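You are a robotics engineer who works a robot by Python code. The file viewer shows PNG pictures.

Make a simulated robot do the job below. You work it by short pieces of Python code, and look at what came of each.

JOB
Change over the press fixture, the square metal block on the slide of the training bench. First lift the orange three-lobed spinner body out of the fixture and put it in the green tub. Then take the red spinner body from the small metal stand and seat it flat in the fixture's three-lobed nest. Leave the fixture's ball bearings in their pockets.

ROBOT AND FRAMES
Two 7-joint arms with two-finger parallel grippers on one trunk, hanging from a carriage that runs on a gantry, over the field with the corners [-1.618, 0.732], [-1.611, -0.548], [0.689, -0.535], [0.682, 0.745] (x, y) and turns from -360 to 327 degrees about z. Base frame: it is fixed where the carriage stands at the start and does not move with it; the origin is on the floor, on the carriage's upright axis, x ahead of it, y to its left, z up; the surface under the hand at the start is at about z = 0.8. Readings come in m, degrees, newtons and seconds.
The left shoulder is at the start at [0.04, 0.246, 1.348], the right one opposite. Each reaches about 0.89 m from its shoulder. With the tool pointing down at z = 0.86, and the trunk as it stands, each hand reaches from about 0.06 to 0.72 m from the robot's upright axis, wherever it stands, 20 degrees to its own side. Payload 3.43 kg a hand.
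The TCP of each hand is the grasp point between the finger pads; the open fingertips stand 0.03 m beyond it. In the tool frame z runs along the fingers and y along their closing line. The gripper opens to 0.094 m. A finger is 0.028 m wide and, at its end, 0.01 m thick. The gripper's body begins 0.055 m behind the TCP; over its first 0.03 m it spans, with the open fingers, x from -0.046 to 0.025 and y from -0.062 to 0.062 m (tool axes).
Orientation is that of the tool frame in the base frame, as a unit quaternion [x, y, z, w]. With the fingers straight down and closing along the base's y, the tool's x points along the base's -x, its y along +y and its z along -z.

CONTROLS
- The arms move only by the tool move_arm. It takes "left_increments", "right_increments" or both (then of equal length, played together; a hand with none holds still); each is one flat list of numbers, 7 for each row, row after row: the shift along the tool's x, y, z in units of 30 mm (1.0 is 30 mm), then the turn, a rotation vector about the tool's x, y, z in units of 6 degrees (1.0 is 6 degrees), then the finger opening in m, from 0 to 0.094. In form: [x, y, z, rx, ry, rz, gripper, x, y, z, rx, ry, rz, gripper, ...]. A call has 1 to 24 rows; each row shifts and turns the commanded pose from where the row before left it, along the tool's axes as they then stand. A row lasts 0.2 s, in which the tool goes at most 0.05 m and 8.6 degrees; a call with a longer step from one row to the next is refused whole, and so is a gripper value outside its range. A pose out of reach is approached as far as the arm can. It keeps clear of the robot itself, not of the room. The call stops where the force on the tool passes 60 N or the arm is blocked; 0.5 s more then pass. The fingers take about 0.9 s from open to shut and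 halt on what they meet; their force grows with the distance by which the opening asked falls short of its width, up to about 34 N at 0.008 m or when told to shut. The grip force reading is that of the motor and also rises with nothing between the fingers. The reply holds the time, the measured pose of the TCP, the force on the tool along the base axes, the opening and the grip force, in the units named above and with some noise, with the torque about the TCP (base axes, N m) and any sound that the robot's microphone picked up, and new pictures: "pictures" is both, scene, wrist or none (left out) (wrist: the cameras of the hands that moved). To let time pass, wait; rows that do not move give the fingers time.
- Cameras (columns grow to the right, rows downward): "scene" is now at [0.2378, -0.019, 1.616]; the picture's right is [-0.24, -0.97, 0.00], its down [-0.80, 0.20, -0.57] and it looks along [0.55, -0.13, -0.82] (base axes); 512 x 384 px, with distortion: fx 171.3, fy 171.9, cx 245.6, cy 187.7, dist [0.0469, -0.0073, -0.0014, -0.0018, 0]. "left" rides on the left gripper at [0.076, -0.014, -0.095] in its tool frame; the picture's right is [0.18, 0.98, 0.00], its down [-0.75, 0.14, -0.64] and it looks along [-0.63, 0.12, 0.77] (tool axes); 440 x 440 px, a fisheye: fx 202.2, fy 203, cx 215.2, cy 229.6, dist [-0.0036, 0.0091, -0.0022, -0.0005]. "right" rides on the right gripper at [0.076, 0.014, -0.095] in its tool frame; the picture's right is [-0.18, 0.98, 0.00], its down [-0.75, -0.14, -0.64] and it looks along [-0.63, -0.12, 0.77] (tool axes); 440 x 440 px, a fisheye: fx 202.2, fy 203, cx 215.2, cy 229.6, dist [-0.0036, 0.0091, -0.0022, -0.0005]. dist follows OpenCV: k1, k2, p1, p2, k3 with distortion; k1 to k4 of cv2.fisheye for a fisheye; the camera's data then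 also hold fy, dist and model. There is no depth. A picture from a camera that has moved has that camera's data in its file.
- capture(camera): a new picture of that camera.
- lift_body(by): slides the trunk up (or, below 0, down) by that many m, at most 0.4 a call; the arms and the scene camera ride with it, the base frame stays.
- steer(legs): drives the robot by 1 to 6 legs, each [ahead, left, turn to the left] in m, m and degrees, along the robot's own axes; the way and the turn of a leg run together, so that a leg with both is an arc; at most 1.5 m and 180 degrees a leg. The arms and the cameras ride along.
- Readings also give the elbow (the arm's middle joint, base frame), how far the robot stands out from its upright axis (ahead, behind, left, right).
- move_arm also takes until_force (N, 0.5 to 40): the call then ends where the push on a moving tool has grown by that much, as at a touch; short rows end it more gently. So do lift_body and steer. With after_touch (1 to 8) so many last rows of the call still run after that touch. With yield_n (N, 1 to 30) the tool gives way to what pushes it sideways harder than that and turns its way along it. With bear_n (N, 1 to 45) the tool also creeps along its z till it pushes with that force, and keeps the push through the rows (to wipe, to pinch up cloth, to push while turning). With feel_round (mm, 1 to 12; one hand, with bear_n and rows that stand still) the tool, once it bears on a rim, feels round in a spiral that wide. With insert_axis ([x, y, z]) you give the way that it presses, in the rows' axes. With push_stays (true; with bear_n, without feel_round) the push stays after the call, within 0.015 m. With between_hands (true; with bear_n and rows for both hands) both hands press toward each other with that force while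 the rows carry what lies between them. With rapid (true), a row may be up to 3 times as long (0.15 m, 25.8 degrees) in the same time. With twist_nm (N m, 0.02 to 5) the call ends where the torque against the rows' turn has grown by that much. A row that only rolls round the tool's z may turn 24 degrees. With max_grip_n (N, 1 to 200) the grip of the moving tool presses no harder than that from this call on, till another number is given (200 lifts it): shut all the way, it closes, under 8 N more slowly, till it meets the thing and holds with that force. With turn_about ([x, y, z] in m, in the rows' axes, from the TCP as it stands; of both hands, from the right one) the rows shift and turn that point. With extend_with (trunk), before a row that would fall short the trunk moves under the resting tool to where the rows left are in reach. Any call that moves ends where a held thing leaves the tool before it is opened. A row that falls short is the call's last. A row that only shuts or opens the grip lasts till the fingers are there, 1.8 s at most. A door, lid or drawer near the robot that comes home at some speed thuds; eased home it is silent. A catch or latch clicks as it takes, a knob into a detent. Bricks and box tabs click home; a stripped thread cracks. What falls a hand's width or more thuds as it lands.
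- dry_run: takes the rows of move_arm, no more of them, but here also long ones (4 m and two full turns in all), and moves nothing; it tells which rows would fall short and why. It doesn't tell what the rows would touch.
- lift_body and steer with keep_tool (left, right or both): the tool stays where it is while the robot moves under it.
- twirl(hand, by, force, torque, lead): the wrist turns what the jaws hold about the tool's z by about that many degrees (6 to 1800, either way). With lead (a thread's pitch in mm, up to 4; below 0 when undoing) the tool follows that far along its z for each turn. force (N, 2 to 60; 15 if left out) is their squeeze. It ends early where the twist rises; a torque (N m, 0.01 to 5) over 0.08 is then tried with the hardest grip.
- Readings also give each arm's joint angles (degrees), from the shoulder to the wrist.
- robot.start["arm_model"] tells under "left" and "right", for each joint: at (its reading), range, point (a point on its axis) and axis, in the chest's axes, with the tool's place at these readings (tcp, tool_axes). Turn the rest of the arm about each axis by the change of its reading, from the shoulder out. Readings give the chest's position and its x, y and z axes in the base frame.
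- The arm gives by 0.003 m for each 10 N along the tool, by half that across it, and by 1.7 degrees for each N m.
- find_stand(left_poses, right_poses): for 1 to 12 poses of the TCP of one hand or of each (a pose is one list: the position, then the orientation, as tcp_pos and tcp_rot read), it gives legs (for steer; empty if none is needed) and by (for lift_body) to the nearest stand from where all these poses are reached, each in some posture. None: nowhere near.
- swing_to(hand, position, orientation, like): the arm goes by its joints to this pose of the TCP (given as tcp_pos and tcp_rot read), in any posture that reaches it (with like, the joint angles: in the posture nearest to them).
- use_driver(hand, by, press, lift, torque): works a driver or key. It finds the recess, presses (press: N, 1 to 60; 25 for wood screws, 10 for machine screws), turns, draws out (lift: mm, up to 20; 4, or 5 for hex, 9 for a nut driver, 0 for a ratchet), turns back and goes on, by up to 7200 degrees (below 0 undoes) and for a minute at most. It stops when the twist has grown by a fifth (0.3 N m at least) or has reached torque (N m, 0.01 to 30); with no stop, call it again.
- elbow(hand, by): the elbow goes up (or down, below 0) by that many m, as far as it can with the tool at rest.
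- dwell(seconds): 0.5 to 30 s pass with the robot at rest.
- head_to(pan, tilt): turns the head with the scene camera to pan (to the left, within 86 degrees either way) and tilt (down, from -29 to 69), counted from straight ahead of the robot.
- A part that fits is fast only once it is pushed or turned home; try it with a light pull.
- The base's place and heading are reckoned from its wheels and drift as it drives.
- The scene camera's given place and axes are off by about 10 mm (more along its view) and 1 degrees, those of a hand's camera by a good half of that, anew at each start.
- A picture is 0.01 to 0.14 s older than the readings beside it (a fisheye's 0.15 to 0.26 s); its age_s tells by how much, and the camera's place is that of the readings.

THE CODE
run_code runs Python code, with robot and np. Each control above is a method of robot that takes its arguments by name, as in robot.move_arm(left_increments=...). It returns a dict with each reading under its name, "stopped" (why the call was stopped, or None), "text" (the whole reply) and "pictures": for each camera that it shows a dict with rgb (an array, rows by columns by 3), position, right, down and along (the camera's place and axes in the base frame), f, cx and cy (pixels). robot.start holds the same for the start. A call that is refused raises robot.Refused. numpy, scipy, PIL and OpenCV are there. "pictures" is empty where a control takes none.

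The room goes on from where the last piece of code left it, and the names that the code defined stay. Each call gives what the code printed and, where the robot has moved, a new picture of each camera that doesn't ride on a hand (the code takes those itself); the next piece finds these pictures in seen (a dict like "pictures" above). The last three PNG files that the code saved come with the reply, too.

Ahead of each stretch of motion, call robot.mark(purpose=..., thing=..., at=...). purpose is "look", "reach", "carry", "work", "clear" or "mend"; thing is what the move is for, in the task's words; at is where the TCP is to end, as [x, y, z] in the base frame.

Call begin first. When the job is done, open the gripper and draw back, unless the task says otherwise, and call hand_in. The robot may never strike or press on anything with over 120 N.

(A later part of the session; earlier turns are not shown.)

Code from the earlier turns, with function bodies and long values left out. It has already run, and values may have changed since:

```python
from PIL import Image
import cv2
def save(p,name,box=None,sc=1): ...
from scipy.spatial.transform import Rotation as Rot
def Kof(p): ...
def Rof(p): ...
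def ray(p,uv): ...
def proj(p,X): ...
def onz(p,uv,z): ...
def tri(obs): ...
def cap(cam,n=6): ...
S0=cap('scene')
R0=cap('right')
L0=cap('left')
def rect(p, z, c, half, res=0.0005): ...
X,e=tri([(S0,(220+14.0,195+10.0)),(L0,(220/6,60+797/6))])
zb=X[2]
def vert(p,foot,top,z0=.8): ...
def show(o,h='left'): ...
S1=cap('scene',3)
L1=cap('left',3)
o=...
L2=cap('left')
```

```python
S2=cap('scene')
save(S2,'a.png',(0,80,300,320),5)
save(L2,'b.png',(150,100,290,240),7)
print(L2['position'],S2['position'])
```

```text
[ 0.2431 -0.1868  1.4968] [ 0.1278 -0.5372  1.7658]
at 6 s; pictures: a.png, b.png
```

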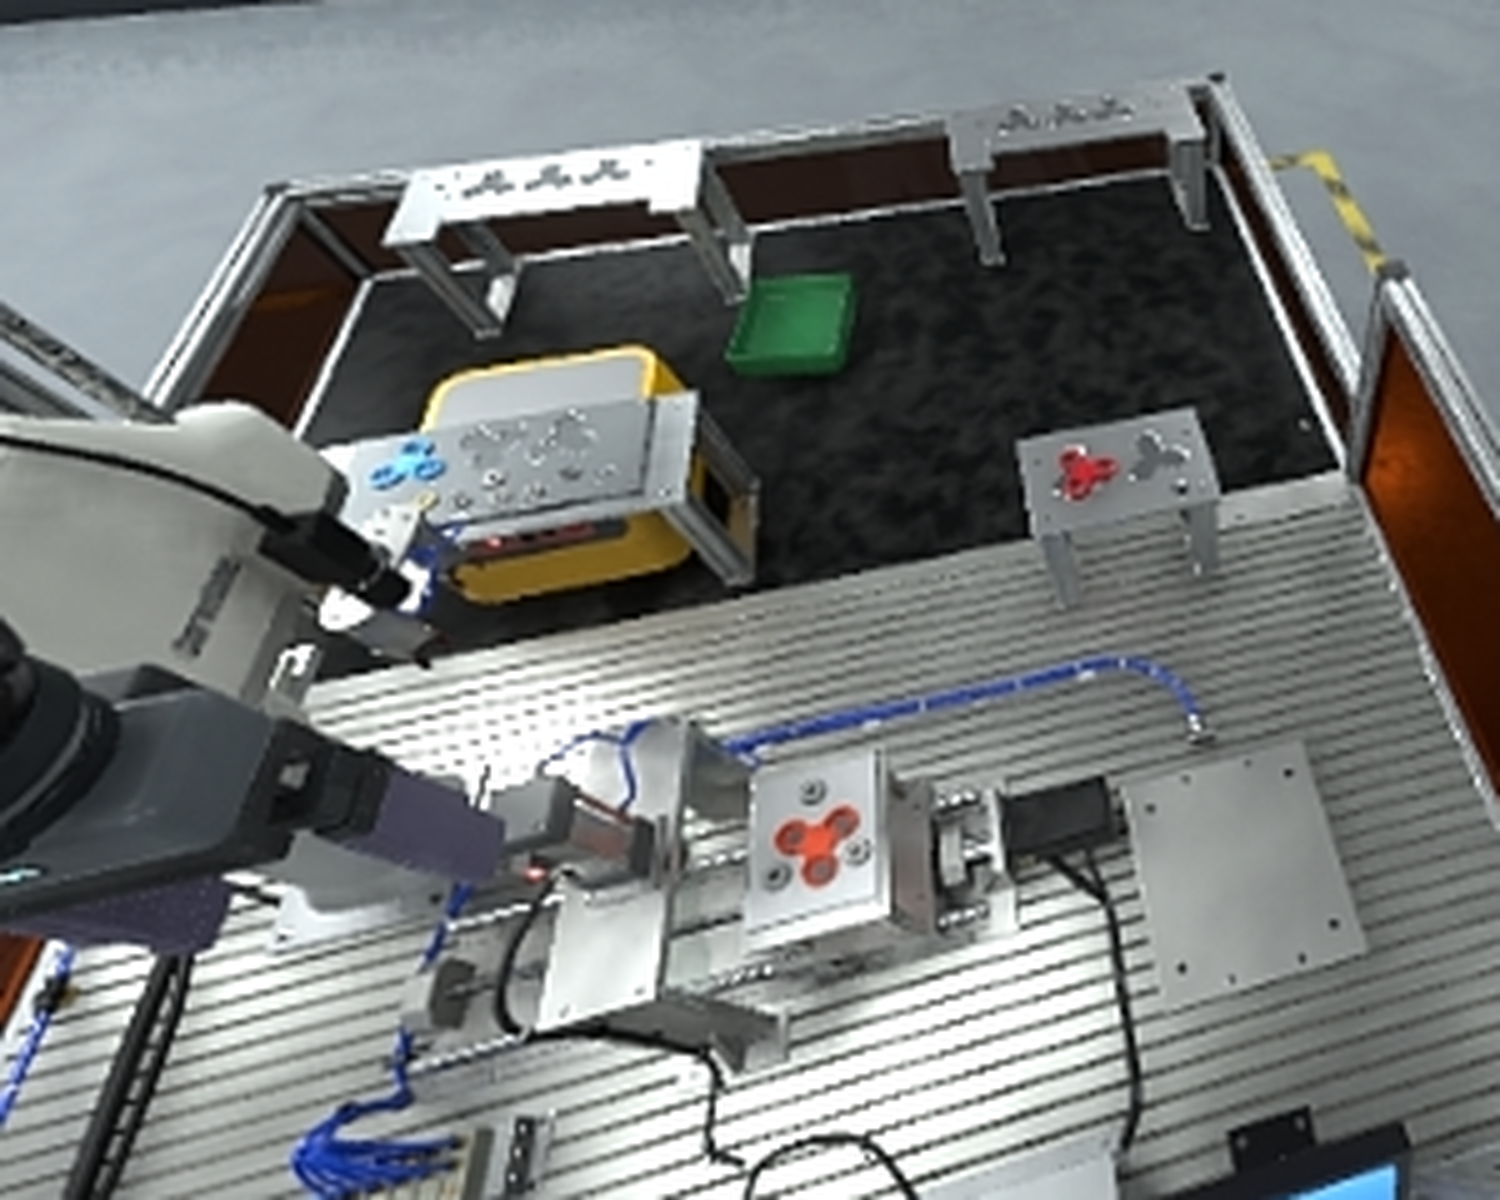

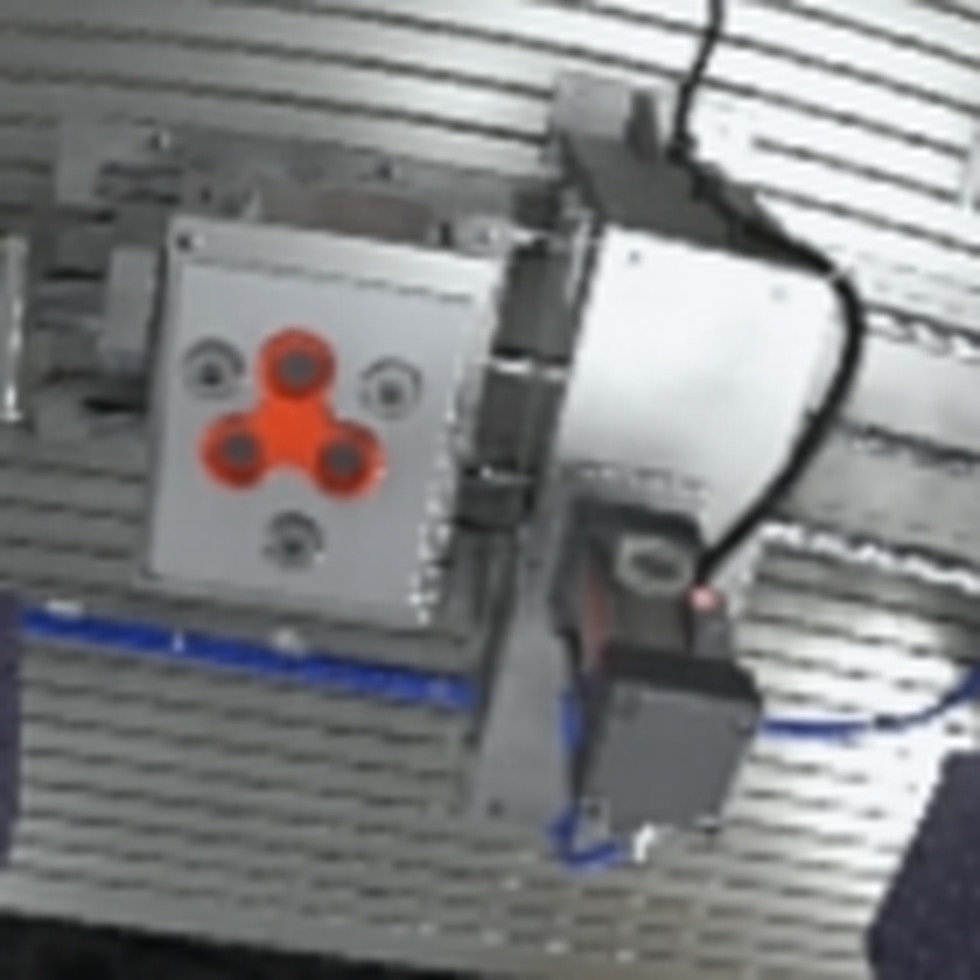

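```python
s2=lambda x,y:(S2,(x/5-.5,80+y/5-.5))
l2=lambda x,y:(L2,(150+x/7-.5,100+y/7-.5))
s0c=lambda x,y:(S0,(220+x/10-.5,195+y/10-.5))
s0b=lambda x,y:(S0,(130+x/6-.5,60+y/6-.5))
s0=lambda x,y:(S0,(x/3-.5,y/3-.5))
print('orange',tri([s0c(637,367),s2(820,843)]),tri([s0c(637,367),s2(820,843),l2(293,427)]))
print('cyl near right top',tri([s0c(450,268),s2(548,845),l2(617,688)]))
print('bridge near right',tri([s0c(535,690),s2(660,995),l2(607,228)]))
print('tub',tri([s0b(612,345),s2(852,275)]),tri([s0b(622,438),s2(845,355)]),tri([s0b(487,445),s2(727,357)]),tri([s0b(487,350),s2(753,282)]))
print('red',tri([s0b(1088,560),s2(1087,472)]))
print('shelf',tri([s0b(540,467),s2(698,392)]),tri([s0b(575,600),s2(685,502)]),tri([s0b(585,722),s2(750,585)]))
print('far shelf',tri([s0b(448,248),s2(697,207)]),tri([s0b(470,380),s2(745,300)]))
print('scara cam',tri([s0b(493,520),s2(280,520)]),tri([s0b(518,630),s2(405,597)]))
print('panel top',tri([s0(1172,315),s2(1390,268)]))
print('monitor',tri([s0(1347,902),s2(1405,1127)]))
print(onz(*l2(293,427),.985))
```

```text
orange (array([ 0.4394, -0.2241,  0.9484]), [array([0.1, 0.7]), array([ 0. , -0.7])]) (array([ 0.4442, -0.2211,  0.9502]), [array([-0.9, -0.4]), array([-0.8, -1.7]), array([-1.3, -3.8])])
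cyl near right top (array([ 0.4187, -0.1164,  1.1556]), [array([-0.9,  0.3]), array([-3.1, -3.8]), array([-3.3, -8.5])])
bridge near right (array([ 0.3316, -0.1284,  1.0088]), [array([-1.9, -0.2]), array([-1.6, -1.1]), array([-3.6, -3.7])])
tub (array([ 1.4456, -0.2022,  0.8125]), [array([0.1, 0.4]), array([-0.2, -0.3])]) (array([ 1.2826, -0.1818,  0.7913]), [array([0.2, 0.9]), array([-0.3, -0.8])]) (array([ 1.2838, -0.0184,  0.8146]), [array([0.1, 0.3]), array([-0.1, -0.3])]) (array([ 1.4669, -0.0435,  0.8124]), [array([0.3, 0.8]), array([-0.4, -0.7])])
red (array([ 0.8157, -0.5246,  0.9512]), [array([0.1, 0.5]), array([-0.1, -0.4])])
shelf (array([ 1.0569, -0.064 ,  0.9541]), [array([0.1, 0.4]), array([-0.2, -0.3])]) (array([ 0.8761, -0.0661,  0.9543]), [array([0.1, 0.5]), array([-0.2, -0.4])]) (array([ 0.8759, -0.0591,  0.7775]), [array([0.2, 0.7]), array([-0.2, -0.6])])
far shelf (array([ 1.4811, -0.0209,  0.9416]), [array([0.2, 0.4]), array([-0.2, -0.4])]) (array([ 1.4732, -0.0139,  0.7722]), [array([0.1, 0.4]), array([-0.2, -0.4])])
scara cam (array([ 0.6103, -0.0146,  1.2895]), [array([0.1, 0.5]), array([-0.3, -0.4])]) (array([ 0.6162, -0.0158,  1.1969]), [array([0.9, 3. ]), array([-1.2, -2.5])])
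panel top (array([ 0.8746, -0.9082,  1.1291]), [array([ 0. , -0.3]), array([0. , 0.2])])
monitor (array([ 0.1062, -0.678 ,  0.9157]), [array([0.5, 0.8]), array([-0.1, -0.7])])
[ 0.4417 -0.2141  0.985 ]
at 6 s; pictures: none, as the robot has not moved
```

```python
def Rdown(yaw): return Rot.from_euler('z',yaw,degrees=True)*Rot.from_quat([0,1,0,0])
cur={'p':np.array(o['left_tcp_pos']),'R':Rot.from_quat(o['left_tcp_rot']),'g':0.094}
def upd(o):
    cur['p']=np.array(o['left_tcp_pos']);cur['R']=Rot.from_quat(o['left_tcp_rot']);cur['o']=o
def mkrows(pts,R1=None,g=None,v=0.04,w=7.,n=None):
    p0,R0_,g0=cur['p'],cur['R'],cur['g']
    if R1 is None:R1=R0_
    if g is None:g=g0
    P=np.vstack([p0,np.array(pts,float).reshape(-1,3)])
    for it in range(3 if len(P)>2 else 0):
        Q=[P[0]]
        for i in range(1,len(P)-1): Q+=[.25*P[i-1]+.75*P[i],.75*P[i]+.25*P[i+1]]
        P=np.array(Q+[P[-1]])
    s=np.r_[0,np.cumsum(np.linalg.norm(np.diff(P,axis=0),axis=1))]+np.arange(len(P))*1e-9
    rv=(R0_.inv()*R1).as_rotvec()
    if n is None: n=int(min(24,max(2,np.ceil(max(s[-1]/v,np.degrees(np.linalg.norm(rv))/w))+1)))
    wt=np.ones(n)
    if n>2: wt[0]=wt[-1]=.5
    t=np.cumsum(wt)/wt.sum()
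    rows=[];pp,RR=p0,R0_
    for ti in t:
        q=np.array([np.interp(ti*s[-1],s,P[:,k]) for k in range(3)]);Rq=R0_*Rot.from_rotvec(rv*ti)
        rows+=list(RR.inv().apply(q-pp)/.03)+list(np.degrees((RR.inv()*Rq).as_rotvec())/6)+[g]
        pp,RR=q,Rq
    return [float(x) for x in rows],g
def go(pts,R1=None,g=None,v=0.04,w=7.,n=None,**kw):
    rows,g=mkrows(pts,R1,g,v,w,n)
    o=robot.move_arm(left_increments=rows,**kw);cur['g']=g;upd(o);show(o);return o
def dry(pts,R1=None,**kw):
    rows,g=mkrows(pts,R1,**kw);print(robot.dry_run(left_increments=rows)['text'])
for y in (-55,-25,5,35,65,95):
    print(y);dry([[.42,-.215,1.15],[.44,-.215,1.01]],Rdown(y))
tg=[0.40,-0.218,1.11]
robot.mark(purpose="reach",thing="orange spinner body",at=tg)
o=go([[0.37,-0.215,1.28],tg],Rdown(0),g=0.078)
L3=cap('left');save(L3,'a.png',None,2)
```

```text
-55
left hand would fall short: row 8, 9, 10, 11, 12 (row 8: joint 1, 2 at its end (1 is at the shoulder); short by 0.009 m and 1.0 degrees; another posture of the arm reaches the last pose; with extend_with the robot looks for a place from which the rows are in reach)
-25
left hand would fall short: row 8, 9, 10, 11, 12 (row 8: joint 1, 2 at its end (1 is at the shoulder); short by 0.009 m and 1.0 degrees; another posture of the arm reaches the last pose; with extend_with the robot looks for a place from which the rows are in reach)
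5
left hand would fall short: row 8, 9, 10, 11, 12 (row 8: joint 1, 2 at its end (1 is at the shoulder); short by 0.009 m and 0.0 degrees; another posture of the arm reaches the last pose; with extend_with the robot looks for a place from which the rows are in reach)
35
left hand would fall short: row 8, 9, 10, 11, 12 (row 8: joint 1, 2 at its end (1 is at the shoulder); short by 0.009 m and 1.0 degrees; another posture of the arm reaches the last pose; with extend_with the robot looks for a place from which the rows are in reach)
65
left hand would fall short: row 7, 8, 9, 10, 11, 12 (row 7: joint 1, 7 at its end (1 is at the shoulder); short by 0.038 m and 6.0 degrees; another posture of the arm reaches the last pose; with extend_with the robot looks for a place from which the rows are in reach)
95
left hand would fall short: row 6, 7, 8, 9, 10, 11, 12, 13, 14, 15 (row 6: joint 1, 7 at its end (1 is at the shoulder); short by 0.015 m and 4.0 degrees; another posture of the arm reaches the last pose; with extend_with the robot looks for a place from which the rows are in reach)
stopped None
time_s 8.2
left_tcp_pos [0.3944, -0.2177, 1.1341]
left_tcp_rot [-0.001, 1.0, 0.0, 0.0]
left_ft_force [-0.2, 0.5, -0.5]
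left_wrist_torque [0.02, -0.01, 0.02]
left_gripper_width 0.0782
left_grip_force 0.0
left_joint angles [-66.8, 146.7, 32.1, 96.7, -43.9, 14.5, 149.4]
left_elbow [0.2059, -0.0974, 1.5888]
robot x, y, heading [-0.1114, -0.5184, 0.2]
chest position [-0.11, -0.5186, 1.4989]
stands out [0.559, 0.094, 0.501, 0.629]
* left hand out of reach, approached as far as the arm can row 8 (row 8: joint 1, 2 at its end (1 is at the shoulder); short by 0.005 m and 0.0 degrees)
* left joints allow a turn about the tool's z of [320.0, -20.0]
at 8 s; pictures: scene, a.png
```

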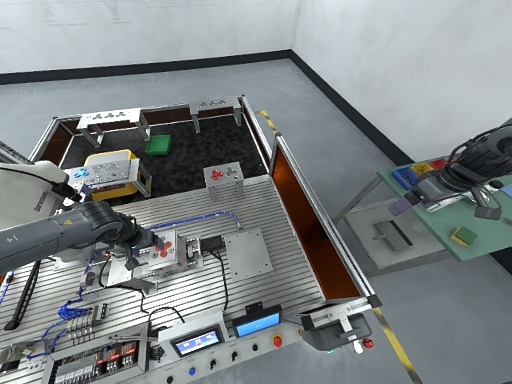

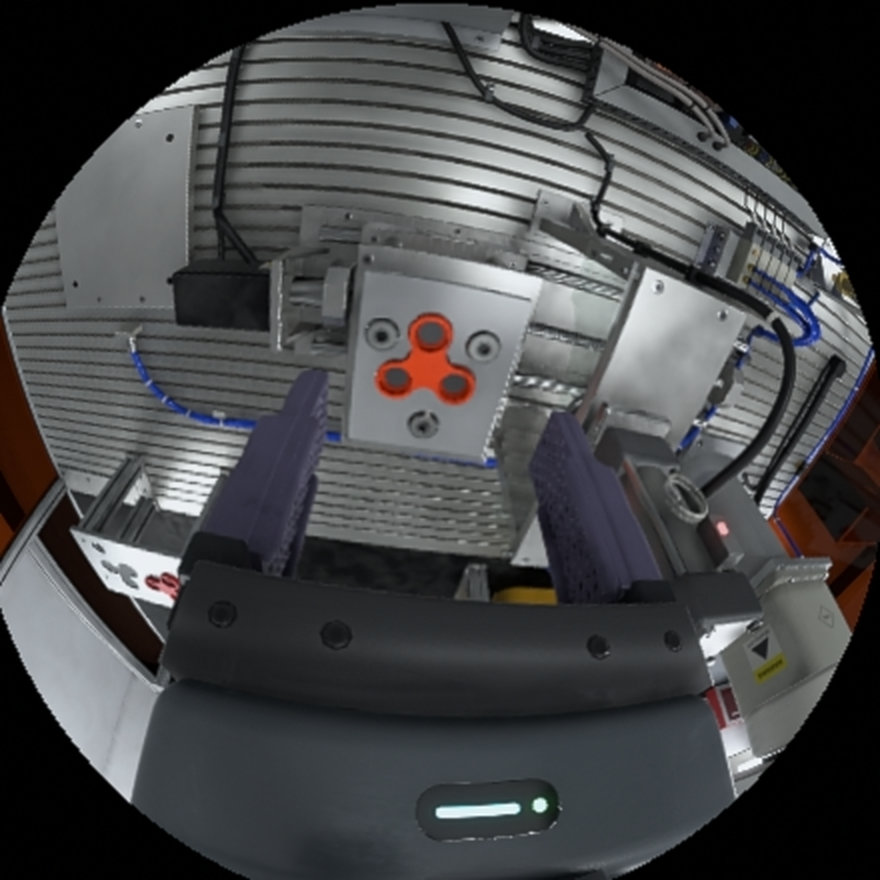

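```python
save(L3,'a.png',(165,115,285,240),8)
save(L3,'b.png',(100,165,350,315),5)
save(L2,'c.png',(100,165,350,315),5)
```

```text
at 8 s; pictures: a.png, b.png, c.png
```

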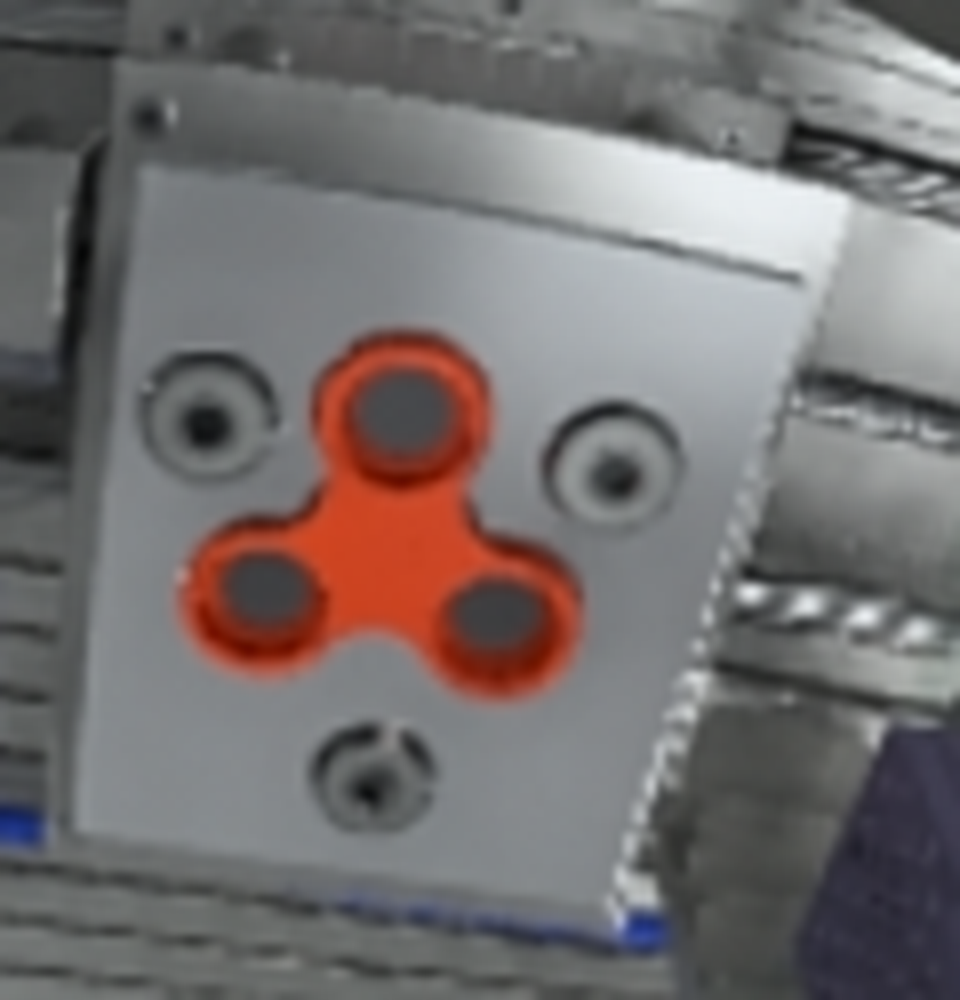

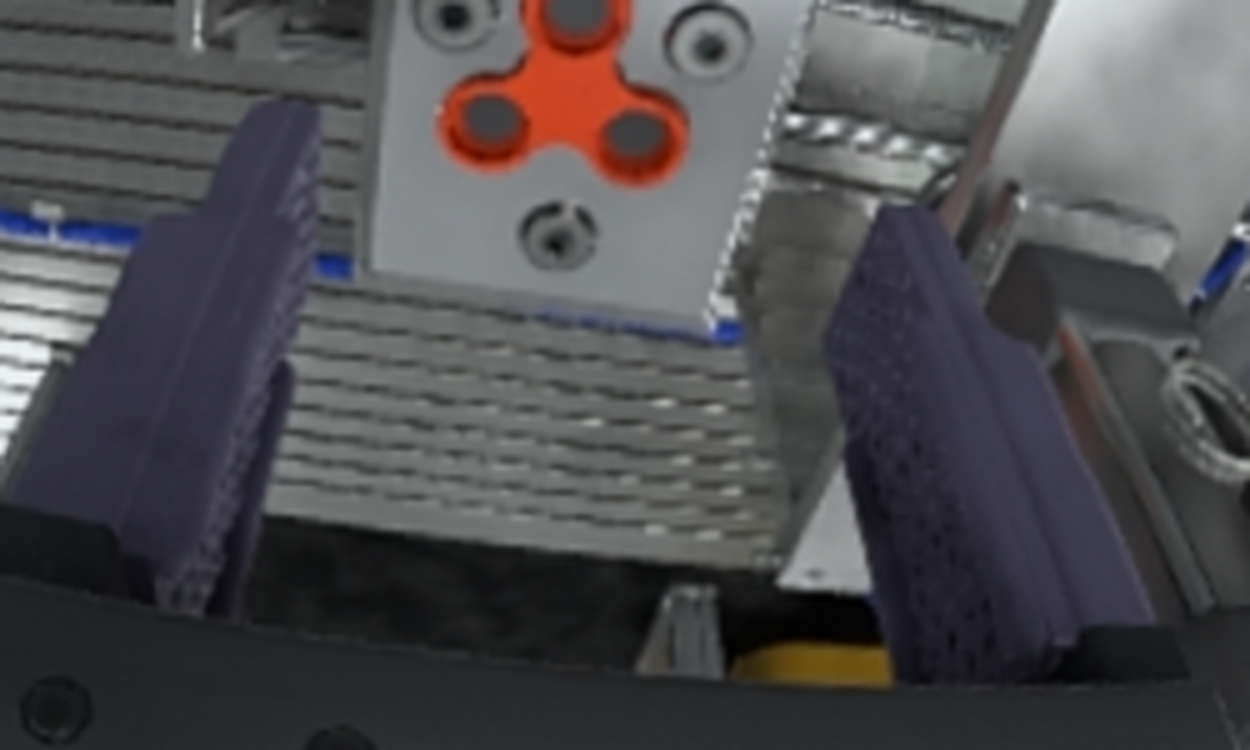

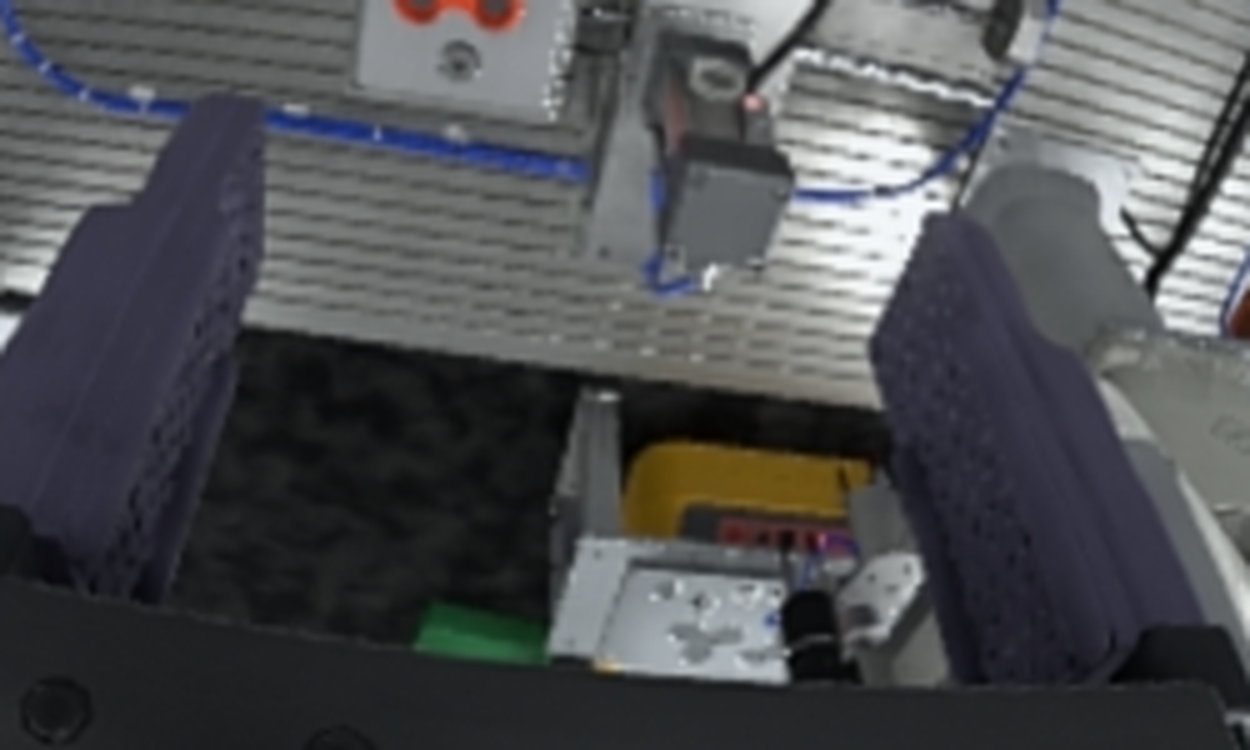

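```python
from scipy.optimize import least_squares
def gray(a): return cv2.cvtColor(a,cv2.COLOR_RGB2GRAY).astype(np.float32)
def match(pa,uv,pb,z,half=.014,srch=.025,res=.0005,off=(0,0)):
    X=onz(pa,uv,z);Xb=X+np.r_[off,0]
    A=cv2.GaussianBlur(rect(pa,z,X,half,res),(0,0),1.5);B=rect(pb,z,Xb,half+srch,res)
    m=cv2.matchTemplate(B,A,cv2.TM_CCOEFF_NORMED);i,j=np.unravel_index(m.argmax(),m.shape);sc=m.max()
    def sub(a,b,c): return .5*(a-c)/(a-2*b+c)
    fi,fj=i,j
    if 0<i<m.shape[0]-1 and 0<j<m.shape[1]-1: fi=i+sub(*m[i-1:i+2,j]);fj=j+sub(*m[i,j-1:j+2])
    Y=Xb+np.array([srch-fi*res,srch-fj*res,0]);return proj(pb,Y),sc
a8=lambda x,y:np.array([165+x/8-.5,115+y/8-.5]);h2=lambda x,y:np.array([x/2-.5,y/2-.5])
F=[('C',a8(207,425),.97,.016),('B',a8(614,475),.97,.016),('A',a8(372,787),.97,.016),('O',a8(388,545),.97,.04),('scr',a8(150,115),.96,.014),
('ph1',h2(170,138),.8,.03),('ph2',h2(75,284),.8,.03),('ph3',h2(130,338),.8,.03),('br1',h2(657,286),1.02,.02),('br2',h2(723,315),1.02,.02),('cab',h2(220,215),.8,.04),('cab2',h2(490,93),.8,.04),('mot',h2(178,275),.86,.03)]
M=[]
for n,uv,z,hf in F:
    u2,sc=match(L3,uv,L2,z,hf);X,e=tri([(L3,uv),(L2,u2)]);print(n,round(sc,2),X,e);M.append((n,uv,u2,sc))
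```

```text
C 0.88 [ 0.4141 -0.2433  1.0154] [array([-0.6,  0.4]), array([ 0.3, -0.2])]
B 0.81 [ 0.4183 -0.1798  0.9957] [array([ 0.1, -0.2]), array([-0. ,  0.1])]
A 0.84 [ 0.4884 -0.2068  0.9915] [array([-0.4,  0.2]), array([ 0.2, -0.1])]
O 0.92 [ 0.4351 -0.2132  1.0018] [array([-0.3,  0.2]), array([ 0.1, -0.1])]
scr 0.88 [ 0.3706 -0.2585  1.0065] [array([-0.9, -1.2]), array([0.4, 0.5])]
ph1 0.9 [ 0.2861 -0.525   0.797 ] [array([-0.,  0.]), array([ 0., -0.])]
ph2 0.96 [ 0.4553 -0.6868  0.8086] [array([ 0. , -0.6]), array([-0. ,  0.4])]
ph3 0.88 [ 0.5326 -0.5949  0.8103] [array([-0.2, -0.8]), array([0.1, 0.5])]
br1 0.96 [ 0.3405 -0.1121  1.0433] [array([ 0.1, -0.9]), array([0. , 0.4])]
br2 0.96 [ 0.3387 -0.0749  1.057 ] [array([ 0.1, -1. ]), array([-0. ,  0.5])]
cab 0.93 [ 0.3819 -0.4632  0.778 ] [array([ 0.2, -0.4]), array([-0.1,  0.2])]
cab2 0.92 [ 0.2195 -0.1957  0.7976] [array([-0.9, -0.7]), array([0.6, 0.4])]
mot 0.89 [ 0.4319 -0.4723  0.8593] [array([ 0. , -0.8]), array([-0. ,  0.5])]
at 8 s; pictures: none, as the robot has not moved
```

```python
PIC={'S0':(S0,'s',0),'S1':(S1,'s',0),'S2':(S2,'s',1),'R0':(R0,'r',0),'L0':(L0,'l',0),'L1':(L1,'l',0),'L2':(L2,'l',1),'L3':(L3,'l',1)}
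F=[('C',a8(207,425),.98,.016),('B',a8(614,475),.98,.016),('A',a8(372,787),.98,.016),('O',a8(388,545),.98,.04),
('ph1',h2(170,138),.8,.025),('ph2',h2(75,284),.8,.025),('ph3',h2(130,338),.8,.03),('br1',h2(657,286),1.03,.012),('cab',h2(220,215),.8,.035),('cab2',h2(490,93),.8,.035),('clip',h2(220,418),.8,.03)]
OBS={}
for n,uv,z,hf in F:
    OBS[n]=[('L3',uv)];ss=[]
    for k in ['S0','S1','S2','R0','L2']:
        u2,sc=match(L3,uv,PIC[k][0],z,hf,.03);ss.append((k,round(float(sc),2),(onz(PIC[k][0],u2,z)-onz(L3,uv,z))[:2].round(3).tolist()))
        if sc>.55: OBS[n].append((k,u2))
    print(n,ss)
save(np.hstack([rect(L2,.8,(.35,.15),.35,.001),rect(L1,.8,(.35,.15),.35,.001)]),'a.png')
save(np.hstack([rect(L3,.98,(.44,-.214),.08,.0002)]),'b.png')
```

```text
C [('S0', 0.68, [-0.012, -0.002]), ('S1', 0.77, [-0.011, -0.006]), ('S2', 0.72, [-0.019, -0.023]), ('R0', 0.75, [-0.015, 0.001]), ('L2', 0.88, [-0.001, -0.003])]
B [('S0', 0.68, [-0.013, -0.005]), ('S1', 0.64, [-0.013, -0.006]), ('S2', 0.8, [-0.02, -0.024]), ('R0', 0.76, [-0.015, 0.003]), ('L2', 0.83, [-0.002, -0.003])]
A [('S0', 0.8, [-0.015, -0.003]), ('S1', 0.75, [-0.013, -0.004]), ('S2', 0.86, [-0.022, -0.023]), ('R0', 0.7, [-0.015, 0.002]), ('L2', 0.85, [-0.002, -0.003])]
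O [('S0', 0.85, [-0.014, -0.004]), ('S1', 0.84, [-0.013, -0.006]), ('S2', 0.79, [-0.02, -0.023]), ('R0', 0.72, [-0.016, 0.004]), ('L2', 0.94, [-0.002, -0.003])]
ph1 [('S0', 0.94, [-0.004, 0.001]), ('S1', 0.92, [-0.005, 0.001]), ('S2', 0.9, [-0.011, -0.001]), ('R0', 0.86, [-0.021, 0.01]), ('L2', 0.95, [-0.0, -0.001])]
ph2 [('S0', 0.97, [-0.012, 0.015]), ('S1', 0.95, [-0.013, 0.013]), ('S2', 0.96, [-0.018, 0.013]), ('R0', 0.98, [-0.018, 0.009]), ('L2', 0.98, [-0.004, 0.004])]
ph3 [('S0', 0.81, [-0.017, 0.009]), ('S1', 0.72, [-0.017, 0.008]), ('S2', 0.7, [-0.022, 0.01]), ('R0', 0.83, [-0.018, 0.013]), ('L2', 0.88, [-0.005, 0.002])]
br1 [('S0', 0.88, [-0.01, -0.006]), ('S1', 0.86, [-0.01, -0.008]), ('S2', 0.94, [-0.017, -0.028]), ('R0', 0.28, [-0.014, -0.011]), ('L2', 0.94, [-0.001, -0.007])]
cab [('S0', 0.93, [-0.01, -0.001]), ('S1', 0.91, [-0.01, -0.002]), ('S2', 0.72, [-0.017, -0.005]), ('R0', 0.71, [-0.021, 0.01]), ('L2', 0.94, [-0.003, -0.002])]
cab2 [('S0', 0.86, [-0.008, -0.011]), ('S1', 0.87, [-0.009, -0.013]), ('S2', 0.84, [-0.015, -0.021]), ('R0', 0.58, [0.024, -0.025]), ('L2', 0.9, [-0.003, -0.004])]
clip [('S0', 0.8, [-0.022, 0.007]), ('S1', 0.75, [-0.021, 0.004]), ('S2', 0.7, [-0.027, -0.002]), ('R0', 0.79, [-0.018, 0.006]), ('L2', 0.81, [-0.005, -0.002])]
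at 8 s; pictures: a.png, b.png
```

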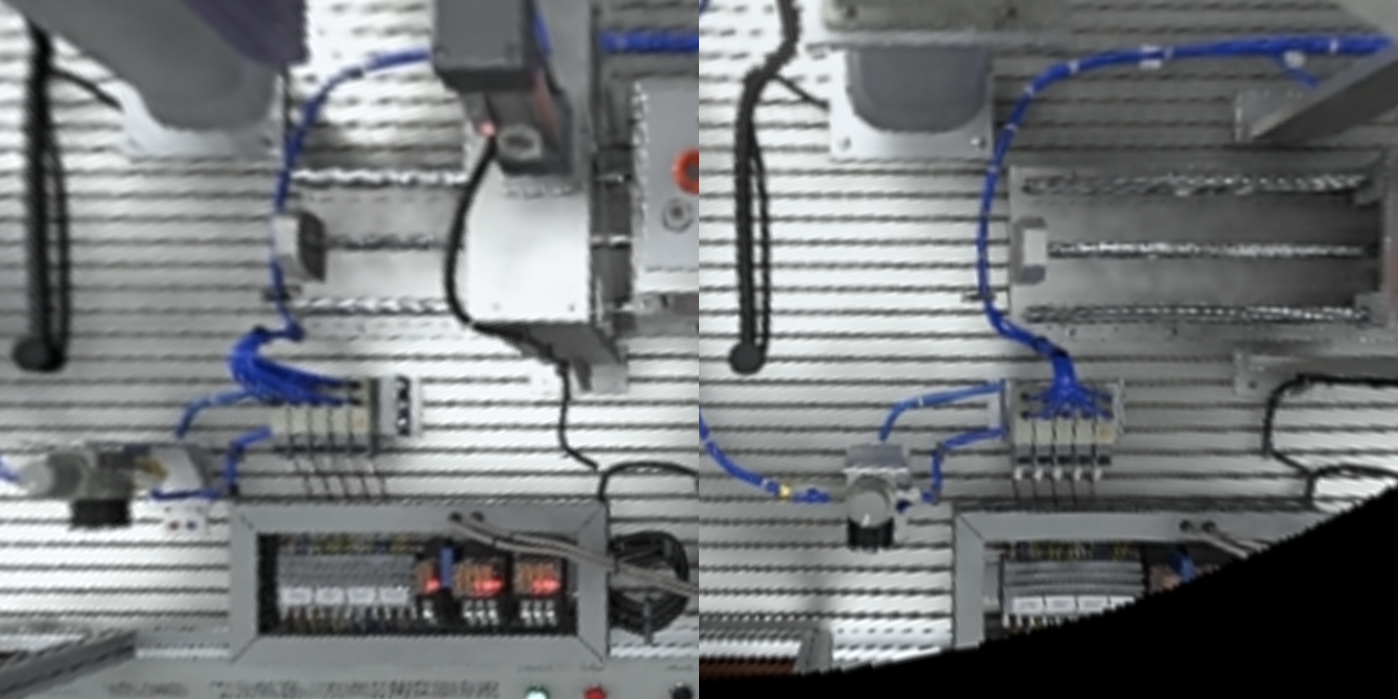

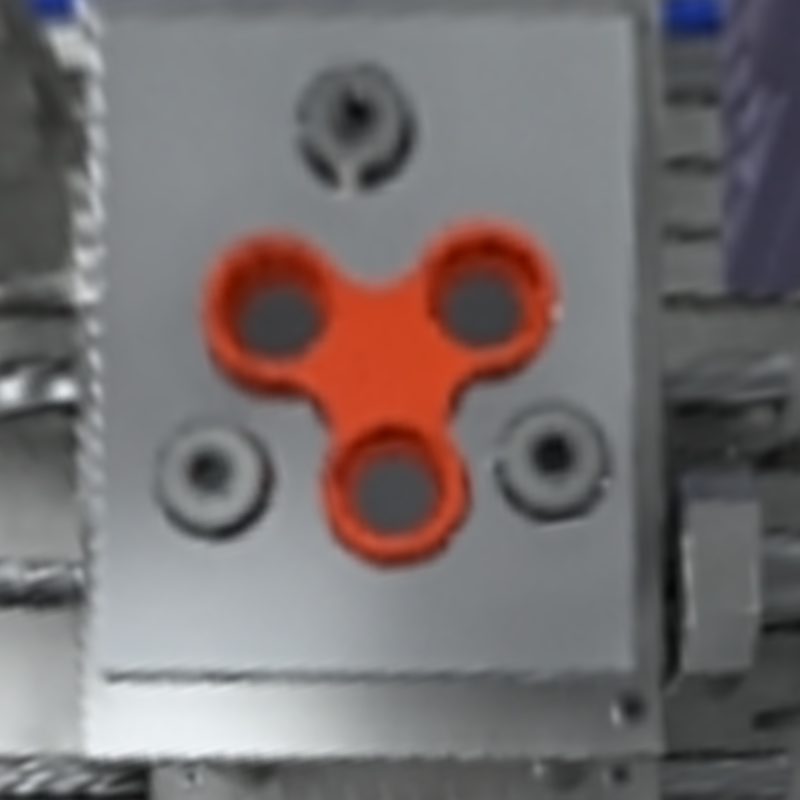

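```python
OBS['cab2']=[x for x in OBS['cab2'] if x[0]!='R0']
for n,(px,py),z,hf in [('grom',(45,357),.8,.025),('bp',(143,145),.8,.025),('foot',(545,378),.8,.022),('cab3',(568,440),.8,.03)]:
    X=np.array([.7-py*.001,.5-px*.001,z]);uv=proj(L1,X);OBS[n]=[('L1',uv)];ss=[]
    for k in ['S0','S1','L0','L2']:
        u2,sc=match(L1,uv,PIC[k][0],z,hf,.025);ss.append((k,round(float(sc),2),(onz(PIC[k][0],u2,z)-X)[:2].round(3).tolist()))
        if sc>.6: OBS[n].append((k,u2))
    print(n,ss)
OBS['red']=[('S0',s0b(1088,560)[1]),('S2',s2(1087,472)[1]),('R0',(180+575/8-.5,230+552/8-.5))]
OBS['shelf']=[('S0',s0b(575,600)[1]),('S2',s2(685,502)[1]),('L2',(100+578/5-.5,165+540/5-.5))]
OBS['label']=[('S0',(385/3-.5,658/3-.5)),('L0',h2(340,473)),('L3',h2(826,616))]
OBS['brs']=[('S0',s0c(193,117)[1]),('L0',(183/6-.5,60+773/6-.5)),('L2',l2(497,806)[1])]
OBS['tubfr']=[('S0',s0b(612,345)[1]),('S2',s2(852,275)[1])]
OBS['tubnl']=[('S0',s0b(487,445)[1]),('S2',s2(727,357)[1])]
OBS['cyl']=[('S0',s0c(450,268)[1]),('S2',s2(548,845)[1]),('L2',l2(617,688)[1])]
def corr(p,m,st=None):
    q=dict(p);Rm=Rof(p);U,_,Vt=np.linalg.svd(Rm);Rm=U@Vt
    pos=p['position']+Rm@m[3:];Rm=Rm@Rot.from_rotvec(m[:3]).as_matrix()
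    if st is not None:
        Z=Rot.from_euler('z',st[2]).as_matrix();pos=Z@pos+np.r_[st[:2],0];Rm=Z@Rm
    q['position']=pos;q['right'],q['down'],q['along']=Rm.T;return q
# camera in tool frame
Rt=cur['R'].as_matrix()
LT=dict(L3);LT['position']=Rt.T@(L3['position']-cur['p'])
for k in ['right','down','along']:LT[k]=Rt.T@L3[k]
print(LT['position'],Rof(LT).T)
f5=lambda x,y:np.array([100+x/5-.5,165+y/5-.5])
FING=[((1,-.047),f5(266,99)),((1,.047),f5(929,211)),((-1,.047),f5(869,346)),((1,-.0391),f5(322,101)),((1,.0391),f5(882,204)),((-1,.0391),f5(823,346))]
for (sx,y),uv in FING: print(proj(LT,[sx*.014,y,.03])-uv, onz(LT,uv,.03))
def BA(verbose=True):
    names=list(OBS);X0=np.array([tri([(PIC[k][0],uv) for k,uv in OBS[n]])[0] for n in names])
    def res(x):
        m={'s':x[:6],'r':x[6:12],'l':x[12:18]};st=x[18:21];X=x[23:].reshape(-1,3)
        Q={k:corr(p,m[c],st if s==0 else None) for k,(p,c,s) in PIC.items()}
        r=[(proj(Q[k],X[i])-uv)/(.25 if k in('L3','L4','L5') else .5) for i,n in enumerate(names) for k,uv in OBS[n]]
        T=corr(LT,m['l'])
        r+=[(proj(T,[sx*(.0135+x[21]),y+np.sign(y)*x[22],.03])-uv)/.7 for (sx,y),uv in FING]
        r+=[x[:3]/.015,x[3:6]/.01,x[6:9]/.009,x[9:12]/.005,x[12:15]/.009,x[15:18]/.005,st/[.005,.005,.005],x[21:22]/.002,x[22:23]/.0005]
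        return np.concatenate(r)
    s=least_squares(res,np.r_[np.zeros(23),X0.ravel()],loss='soft_l1',x_scale=.01)
    x=s.x;sd=np.sqrt(np.diag(np.linalg.inv(s.jac.T@s.jac)))
    print('cost',s.cost,len(s.fun));
    for i,c in enumerate('srl'):print(c,np.degrees(x[6*i:6*i+3]),x[6*i+3:6*i+6],np.degrees(sd[6*i:6*i+3]),sd[6*i+3:6*i+6])
    print('stand',x[18:23])
    for i,n in enumerate(names):print(n,x[23+3*i:26+3*i],sd[23+3*i:26+3*i])
    return x
xb=BA()
```

```text
grom [('S0', 0.8, [-0.014, -0.019]), ('S1', 0.87, [-0.014, -0.019]), ('L0', 0.97, [-0.001, 0.004]), ('L2', 0.71, [0.0, 0.017])]
bp [('S0', 0.91, [-0.02, -0.012]), ('S1', 0.9, [-0.019, -0.011]), ('L0', 0.94, [-0.0, 0.003]), ('L2', 0.69, [0.0, 0.009])]
foot [('S0', 0.4, [-0.008, 0.016]), ('S1', 0.46, [-0.008, 0.016]), ('L0', 0.91, [0.0, -0.001]), ('L2', 0.57, [0.025, 0.007])]
cab3 [('S0', 0.77, [-0.006, -0.005]), ('S1', 0.82, [-0.006, -0.006]), ('L0', 0.67, [0.0, 0.001]), ('L2', 0.87, [0.002, 0.006])]
[ 0.0728 -0.0137 -0.0953] [[ 0.183   0.9831 -0.0002]
 [-0.7534  0.1401 -0.6425]
 [-0.6315  0.1177  0.7663]]
[ -1.3337 -14.7912] [ 0.0026 -0.0457  0.03  ]
[ -3.1783 -15.1934] [0.002  0.0545 0.03  ]
[ -3.5667 -12.359 ] [-0.0259  0.0548  0.03  ]
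[ -1.4536 -13.8947] [ 0.0034 -0.0375  0.03  ]
[ -3.5276 -15.9449] [0.0016 0.0465 0.03  ]
[ -3.4525 -13.8751] [-0.0273  0.0468  0.03  ]
cost 60.69971488246783 235
s [ 0.6394 -0.4845  0.2607] [-0.002  -0.0035 -0.0175] [0.1636 0.1773 0.2166] [0.0029 0.0028 0.0029]
r [-0.775   0.5667 -0.1425] [-0.0003 -0.0009  0.0248] [0.3358 0.4581 0.2673] [0.004  0.0033 0.0036]
l [-0.2805  0.797  -0.2377] [-0.0041 -0.0112  0.0015] [0.1092 0.1484 0.1987] [0.0004 0.0005 0.0019]
stand [-0.0033  0.0018  0.0016 -0.0002  0.0002]
C [ 0.4246 -0.2467  0.9683] [0.0016 0.0005 0.0027]
B [ 0.4202 -0.1775  0.9687] [0.0016 0.0009 0.0031]
A [ 0.4923 -0.2057  0.9688] [0.002  0.0008 0.0028]
O [ 0.4403 -0.2127  0.9703] [0.0017 0.0006 0.0029]
ph1 [ 0.2854 -0.5136  0.8063] [0.0018 0.0017 0.0032]
ph2 [ 0.4537 -0.6768  0.8066] [0.0025 0.003  0.0036]
ph3 [ 0.5278 -0.584   0.8112] [0.0025 0.0023 0.0034]
br1 [ 0.3356 -0.105   1.0203] [0.0012 0.0018 0.0031]
cab [ 0.3744 -0.4455  0.8057] [0.0018 0.0014 0.0032]
cab2 [ 0.2154 -0.1969  0.7931] [0.0016 0.0012 0.0047]
clip [ 0.6439 -0.4615  0.8011] [0.0031 0.0019 0.0037]
grom [0.3317 0.4554 0.8098] [0.0034 0.0036 0.0058]
bp [0.5406 0.3633 0.8081] [0.0034 0.0031 0.0049]
foot [ 0.3193 -0.0358  0.8004] [0.0024 0.0112 0.0176]
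cab3 [ 0.2573 -0.0625  0.7939] [0.0018 0.0018 0.0042]
red [ 0.8182 -0.5126  0.9747] [0.0049 0.0025 0.0039]
shelf [ 0.8798 -0.0564  0.9805] [0.0077 0.0037 0.0069]
label [0.552  0.303  1.1179] [0.0024 0.0026 0.0019]
brs [ 0.5827 -0.1005  0.996 ] [0.0029 0.0028 0.0034]
tubfr [ 1.4588 -0.189   0.8395] [0.0171 0.0053 0.0114]
tubnl [ 1.2946 -0.0042  0.8412] [0.0144 0.0055 0.0109]
cyl [ 0.4179 -0.1109  1.1678] [0.0023 0.0013 0.0036]
at 8 s; pictures: none, as the robot has not moved
```

```python
c=robot.capture(camera='left');print(c.keys())
for i in range(4):
    c=robot.capture(camera='left')['pictures']['left'];print(c['position'],c['along'],c['right'])
o=robot.dwell(seconds=0.5);show(o)
AM=robot.start['arm_model']['left']
def fk(q,chest=None):
    T=np.eye(4);pts=[]
    for i in range(7):
        a=np.array(AM['axis'][i]);p=np.array(AM['point'][i]);pts.append((T@np.r_[p,1])[:3])
        Rm=Rot.from_rotvec(a/np.linalg.norm(a)*np.radians(q[i]-AM['at'][i])).as_matrix();Ti=np.eye(4);Ti[:3,:3]=Rm;Ti[:3,3]=p-Rm@p;T=T@Ti
    c=np.zeros(3) if chest is None else np.array(chest)
    return (T@np.r_[AM['tcp'],1])[:3]+c,T[:3,:3]@np.array(AM['tool_axes']).T,np.array(pts)+c
print(fk(o['left_joint angles'],o['chest position']))
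```

```text
dict_keys(['stopped', 'text', 'taken', 'pictures'])
[ 0.3216 -0.2315  1.2294] [ 0.6313  0.119  -0.7663] [-0.185   0.9827  0.0002]
[ 0.3216 -0.2315  1.2294] [ 0.6313  0.119  -0.7663] [-0.185   0.9827  0.0002]
[ 0.3216 -0.2315  1.2294] [ 0.6313  0.119  -0.7663] [-0.185   0.9827  0.0002]
[ 0.3216 -0.2315  1.2294] [ 0.6313  0.119  -0.7663] [-0.185   0.9827  0.0002]
stopped None
time_s 8.7
left_tcp_pos [0.3942, -0.218, 1.1344]
left_tcp_rot [-0.001, 1.0, 0.0, 0.001]
left_ft_force [0.1, 0.4, 0.7]
left_wrist_torque [0.0, 0.0, -0.01]
left_gripper_width 0.0782
left_grip_force 0.0
left_joint angles [-66.7, 146.6, 32.1, 96.8, -43.9, 14.4, 149.4]
left_elbow [0.2059, -0.0974, 1.5888]
robot x, y, heading [-0.1114, -0.5184, 0.2]
chest position [-0.11, -0.5187, 1.4988]
stands out [0.558, 0.094, 0.502, 0.629]
* left_mean force [0.06, 0.28, 0.09]
* right_mean force [-0.11, 0.39, 0.13]
(array([ 0.3958, -0.2178,  1.1349]), array([[-1.    , -0.001 ,  0.0014],
       [-0.001 ,  1.    , -0.0008],
       [-0.0014, -0.0008, -1.    ]]), array([[-0.07  , -0.3455,  1.4988],
       [-0.07  , -0.2725,  1.4988],
       [ 0.0079, -0.2166,  1.5324],
       [ 0.2086, -0.0999,  1.59  ],
       [ 0.3788, -0.2275,  1.4006],
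       [ 0.3955, -0.2177,  1.3249],
       [ 0.3956, -0.2177,  1.2699]]))
at 9 s; pictures: scene
```

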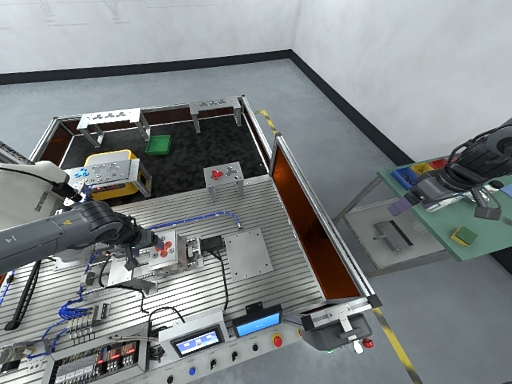

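```python
LT['position']=np.array([.076,-.014,-.095])
for n in ['brs','foot']:OBS.pop(n,None)
xb=BA()
T=corr(LT,xb[12:18])
for (sx,y),uv in FING: print(proj(T,[sx*.014,y,.03])-uv, onz(T,uv,.03))
def over(p,polys,box,sc,name,Tp=None):
    im=np.array(Image.fromarray(p['rgb']).crop(box).resize(((box[2]-box[0])*sc,(box[3]-box[1])*sc),Image.LANCZOS))
    for P,col,cam in polys:
        u=(proj(cam,P).reshape(-1,2)+.5-box[:2])*sc-.5
        cv2.polylines(im,[np.round(u*16).astype(np.int32)],False,col,1,cv2.LINE_AA,4)
    Image.fromarray(im).save(name)
def fingers(w):
    out=[]
    for s in(-1,1):
        a,b=s*w/2,s*(w/2+.01)
        out+=[np.array([[.014,a,-.02],[.014,a,.005],[.014,a,.03],[-.014,a,.03],[-.014,a,.005],[-.014,a,-.02]]),np.array([[.014,a,.03],[.014,b,.03],[.014,b,0]])]
    return out
B3=dict(L3);B3['rgb']=(255*(L3['rgb']/255.)**.6).astype(np.uint8)
over(B3,[(P,(0,255,0),T) for P in fingers(.0782)]+[(P,(255,0,0),LT) for P in fingers(.0782)],(100,165,350,315),5,'a.png')
RT=dict(R0);RT['position']=np.array([.076,.014,-.095])
RT['right']=LT['right']*[-1,1,1];RT['down']=LT['down']*[1,-1,1];RT['along']=LT['along']*[1,-1,1]
B3=dict(R0);B3['rgb']=(255*(R0['rgb']/255.)**.6).astype(np.uint8)
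over(B3,[(P,(255,0,0),RT) for P in fingers(.094)],(90,155,370,315),5,'b.png')
```

```text
cost 39.501138709641275 225
s [ 0.6701 -0.4186  0.2847] [-0.004  -0.0055 -0.0164] [0.165  0.1773 0.2143] [0.0029 0.0028 0.003 ]
r [-0.8423  0.5575 -0.0629] [0.0002 0.0006 0.0261] [0.3356 0.4566 0.263 ] [0.004  0.0032 0.0037]
l [-0.3066  0.7523 -0.2075] [-0.0042 -0.0086  0.0031] [0.1107 0.1494 0.1993] [0.0004 0.0005 0.002 ]
stand [-0.003   0.0017  0.0018 -0.0001  0.0003]
C [ 0.4278 -0.2464  0.9685] [0.0016 0.0005 0.0028]
B [ 0.4234 -0.1771  0.9688] [0.0017 0.0009 0.0032]
A [ 0.4956 -0.2054  0.9691] [0.0021 0.0008 0.0029]
O [ 0.4436 -0.2125  0.9705] [0.0017 0.0006 0.0029]
ph1 [ 0.2883 -0.5133  0.8068] [0.0019 0.0017 0.0033]
ph2 [ 0.4564 -0.6765  0.8073] [0.0025 0.003  0.0037]
ph3 [ 0.5307 -0.5839  0.8118] [0.0026 0.0023 0.0034]
br1 [ 0.3388 -0.1044  1.0204] [0.0013 0.0018 0.0032]
cab [ 0.3774 -0.4453  0.806 ] [0.0018 0.0014 0.0032]
cab2 [ 0.2186 -0.1965  0.7935] [0.0016 0.0012 0.0047]
clip [ 0.647  -0.4615  0.8016] [0.0032 0.0019 0.0037]
grom [0.3354 0.4556 0.8104] [0.0035 0.0036 0.0059]
bp [0.5443 0.3635 0.8085] [0.0034 0.0031 0.0049]
cab3 [ 0.2605 -0.0621  0.7945] [0.0019 0.0017 0.0042]
red [ 0.8214 -0.5128  0.975 ] [0.005  0.0025 0.004 ]
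shelf [ 0.8834 -0.0564  0.9807] [0.0079 0.0037 0.0071]
label [0.5554 0.3032 1.1184] [0.0024 0.0026 0.002 ]
tubfr [ 1.4629 -0.1895  0.8395] [0.0173 0.0053 0.0115]
tubnl [ 1.299  -0.0044  0.8409] [0.0145 0.0055 0.011 ]
cyl [ 0.4214 -0.1104  1.1676] [0.0023 0.0013 0.0036]
[ 0.3143 -0.8681] [ 0.0133 -0.0472  0.03  ]
[ 0.4275 -0.6996] [0.0134 0.0469 0.03  ]
[-1.085   0.8866] [-0.0129  0.0475  0.03  ]
[0.5966 0.2504] [ 0.0141 -0.0395  0.03  ]
[ 0.1804 -1.3144] [0.0129 0.0394 0.03  ]
[-0.8726 -0.4786] [-0.0143  0.04    0.03  ]
at 9 s; pictures: a.png, b.png
```

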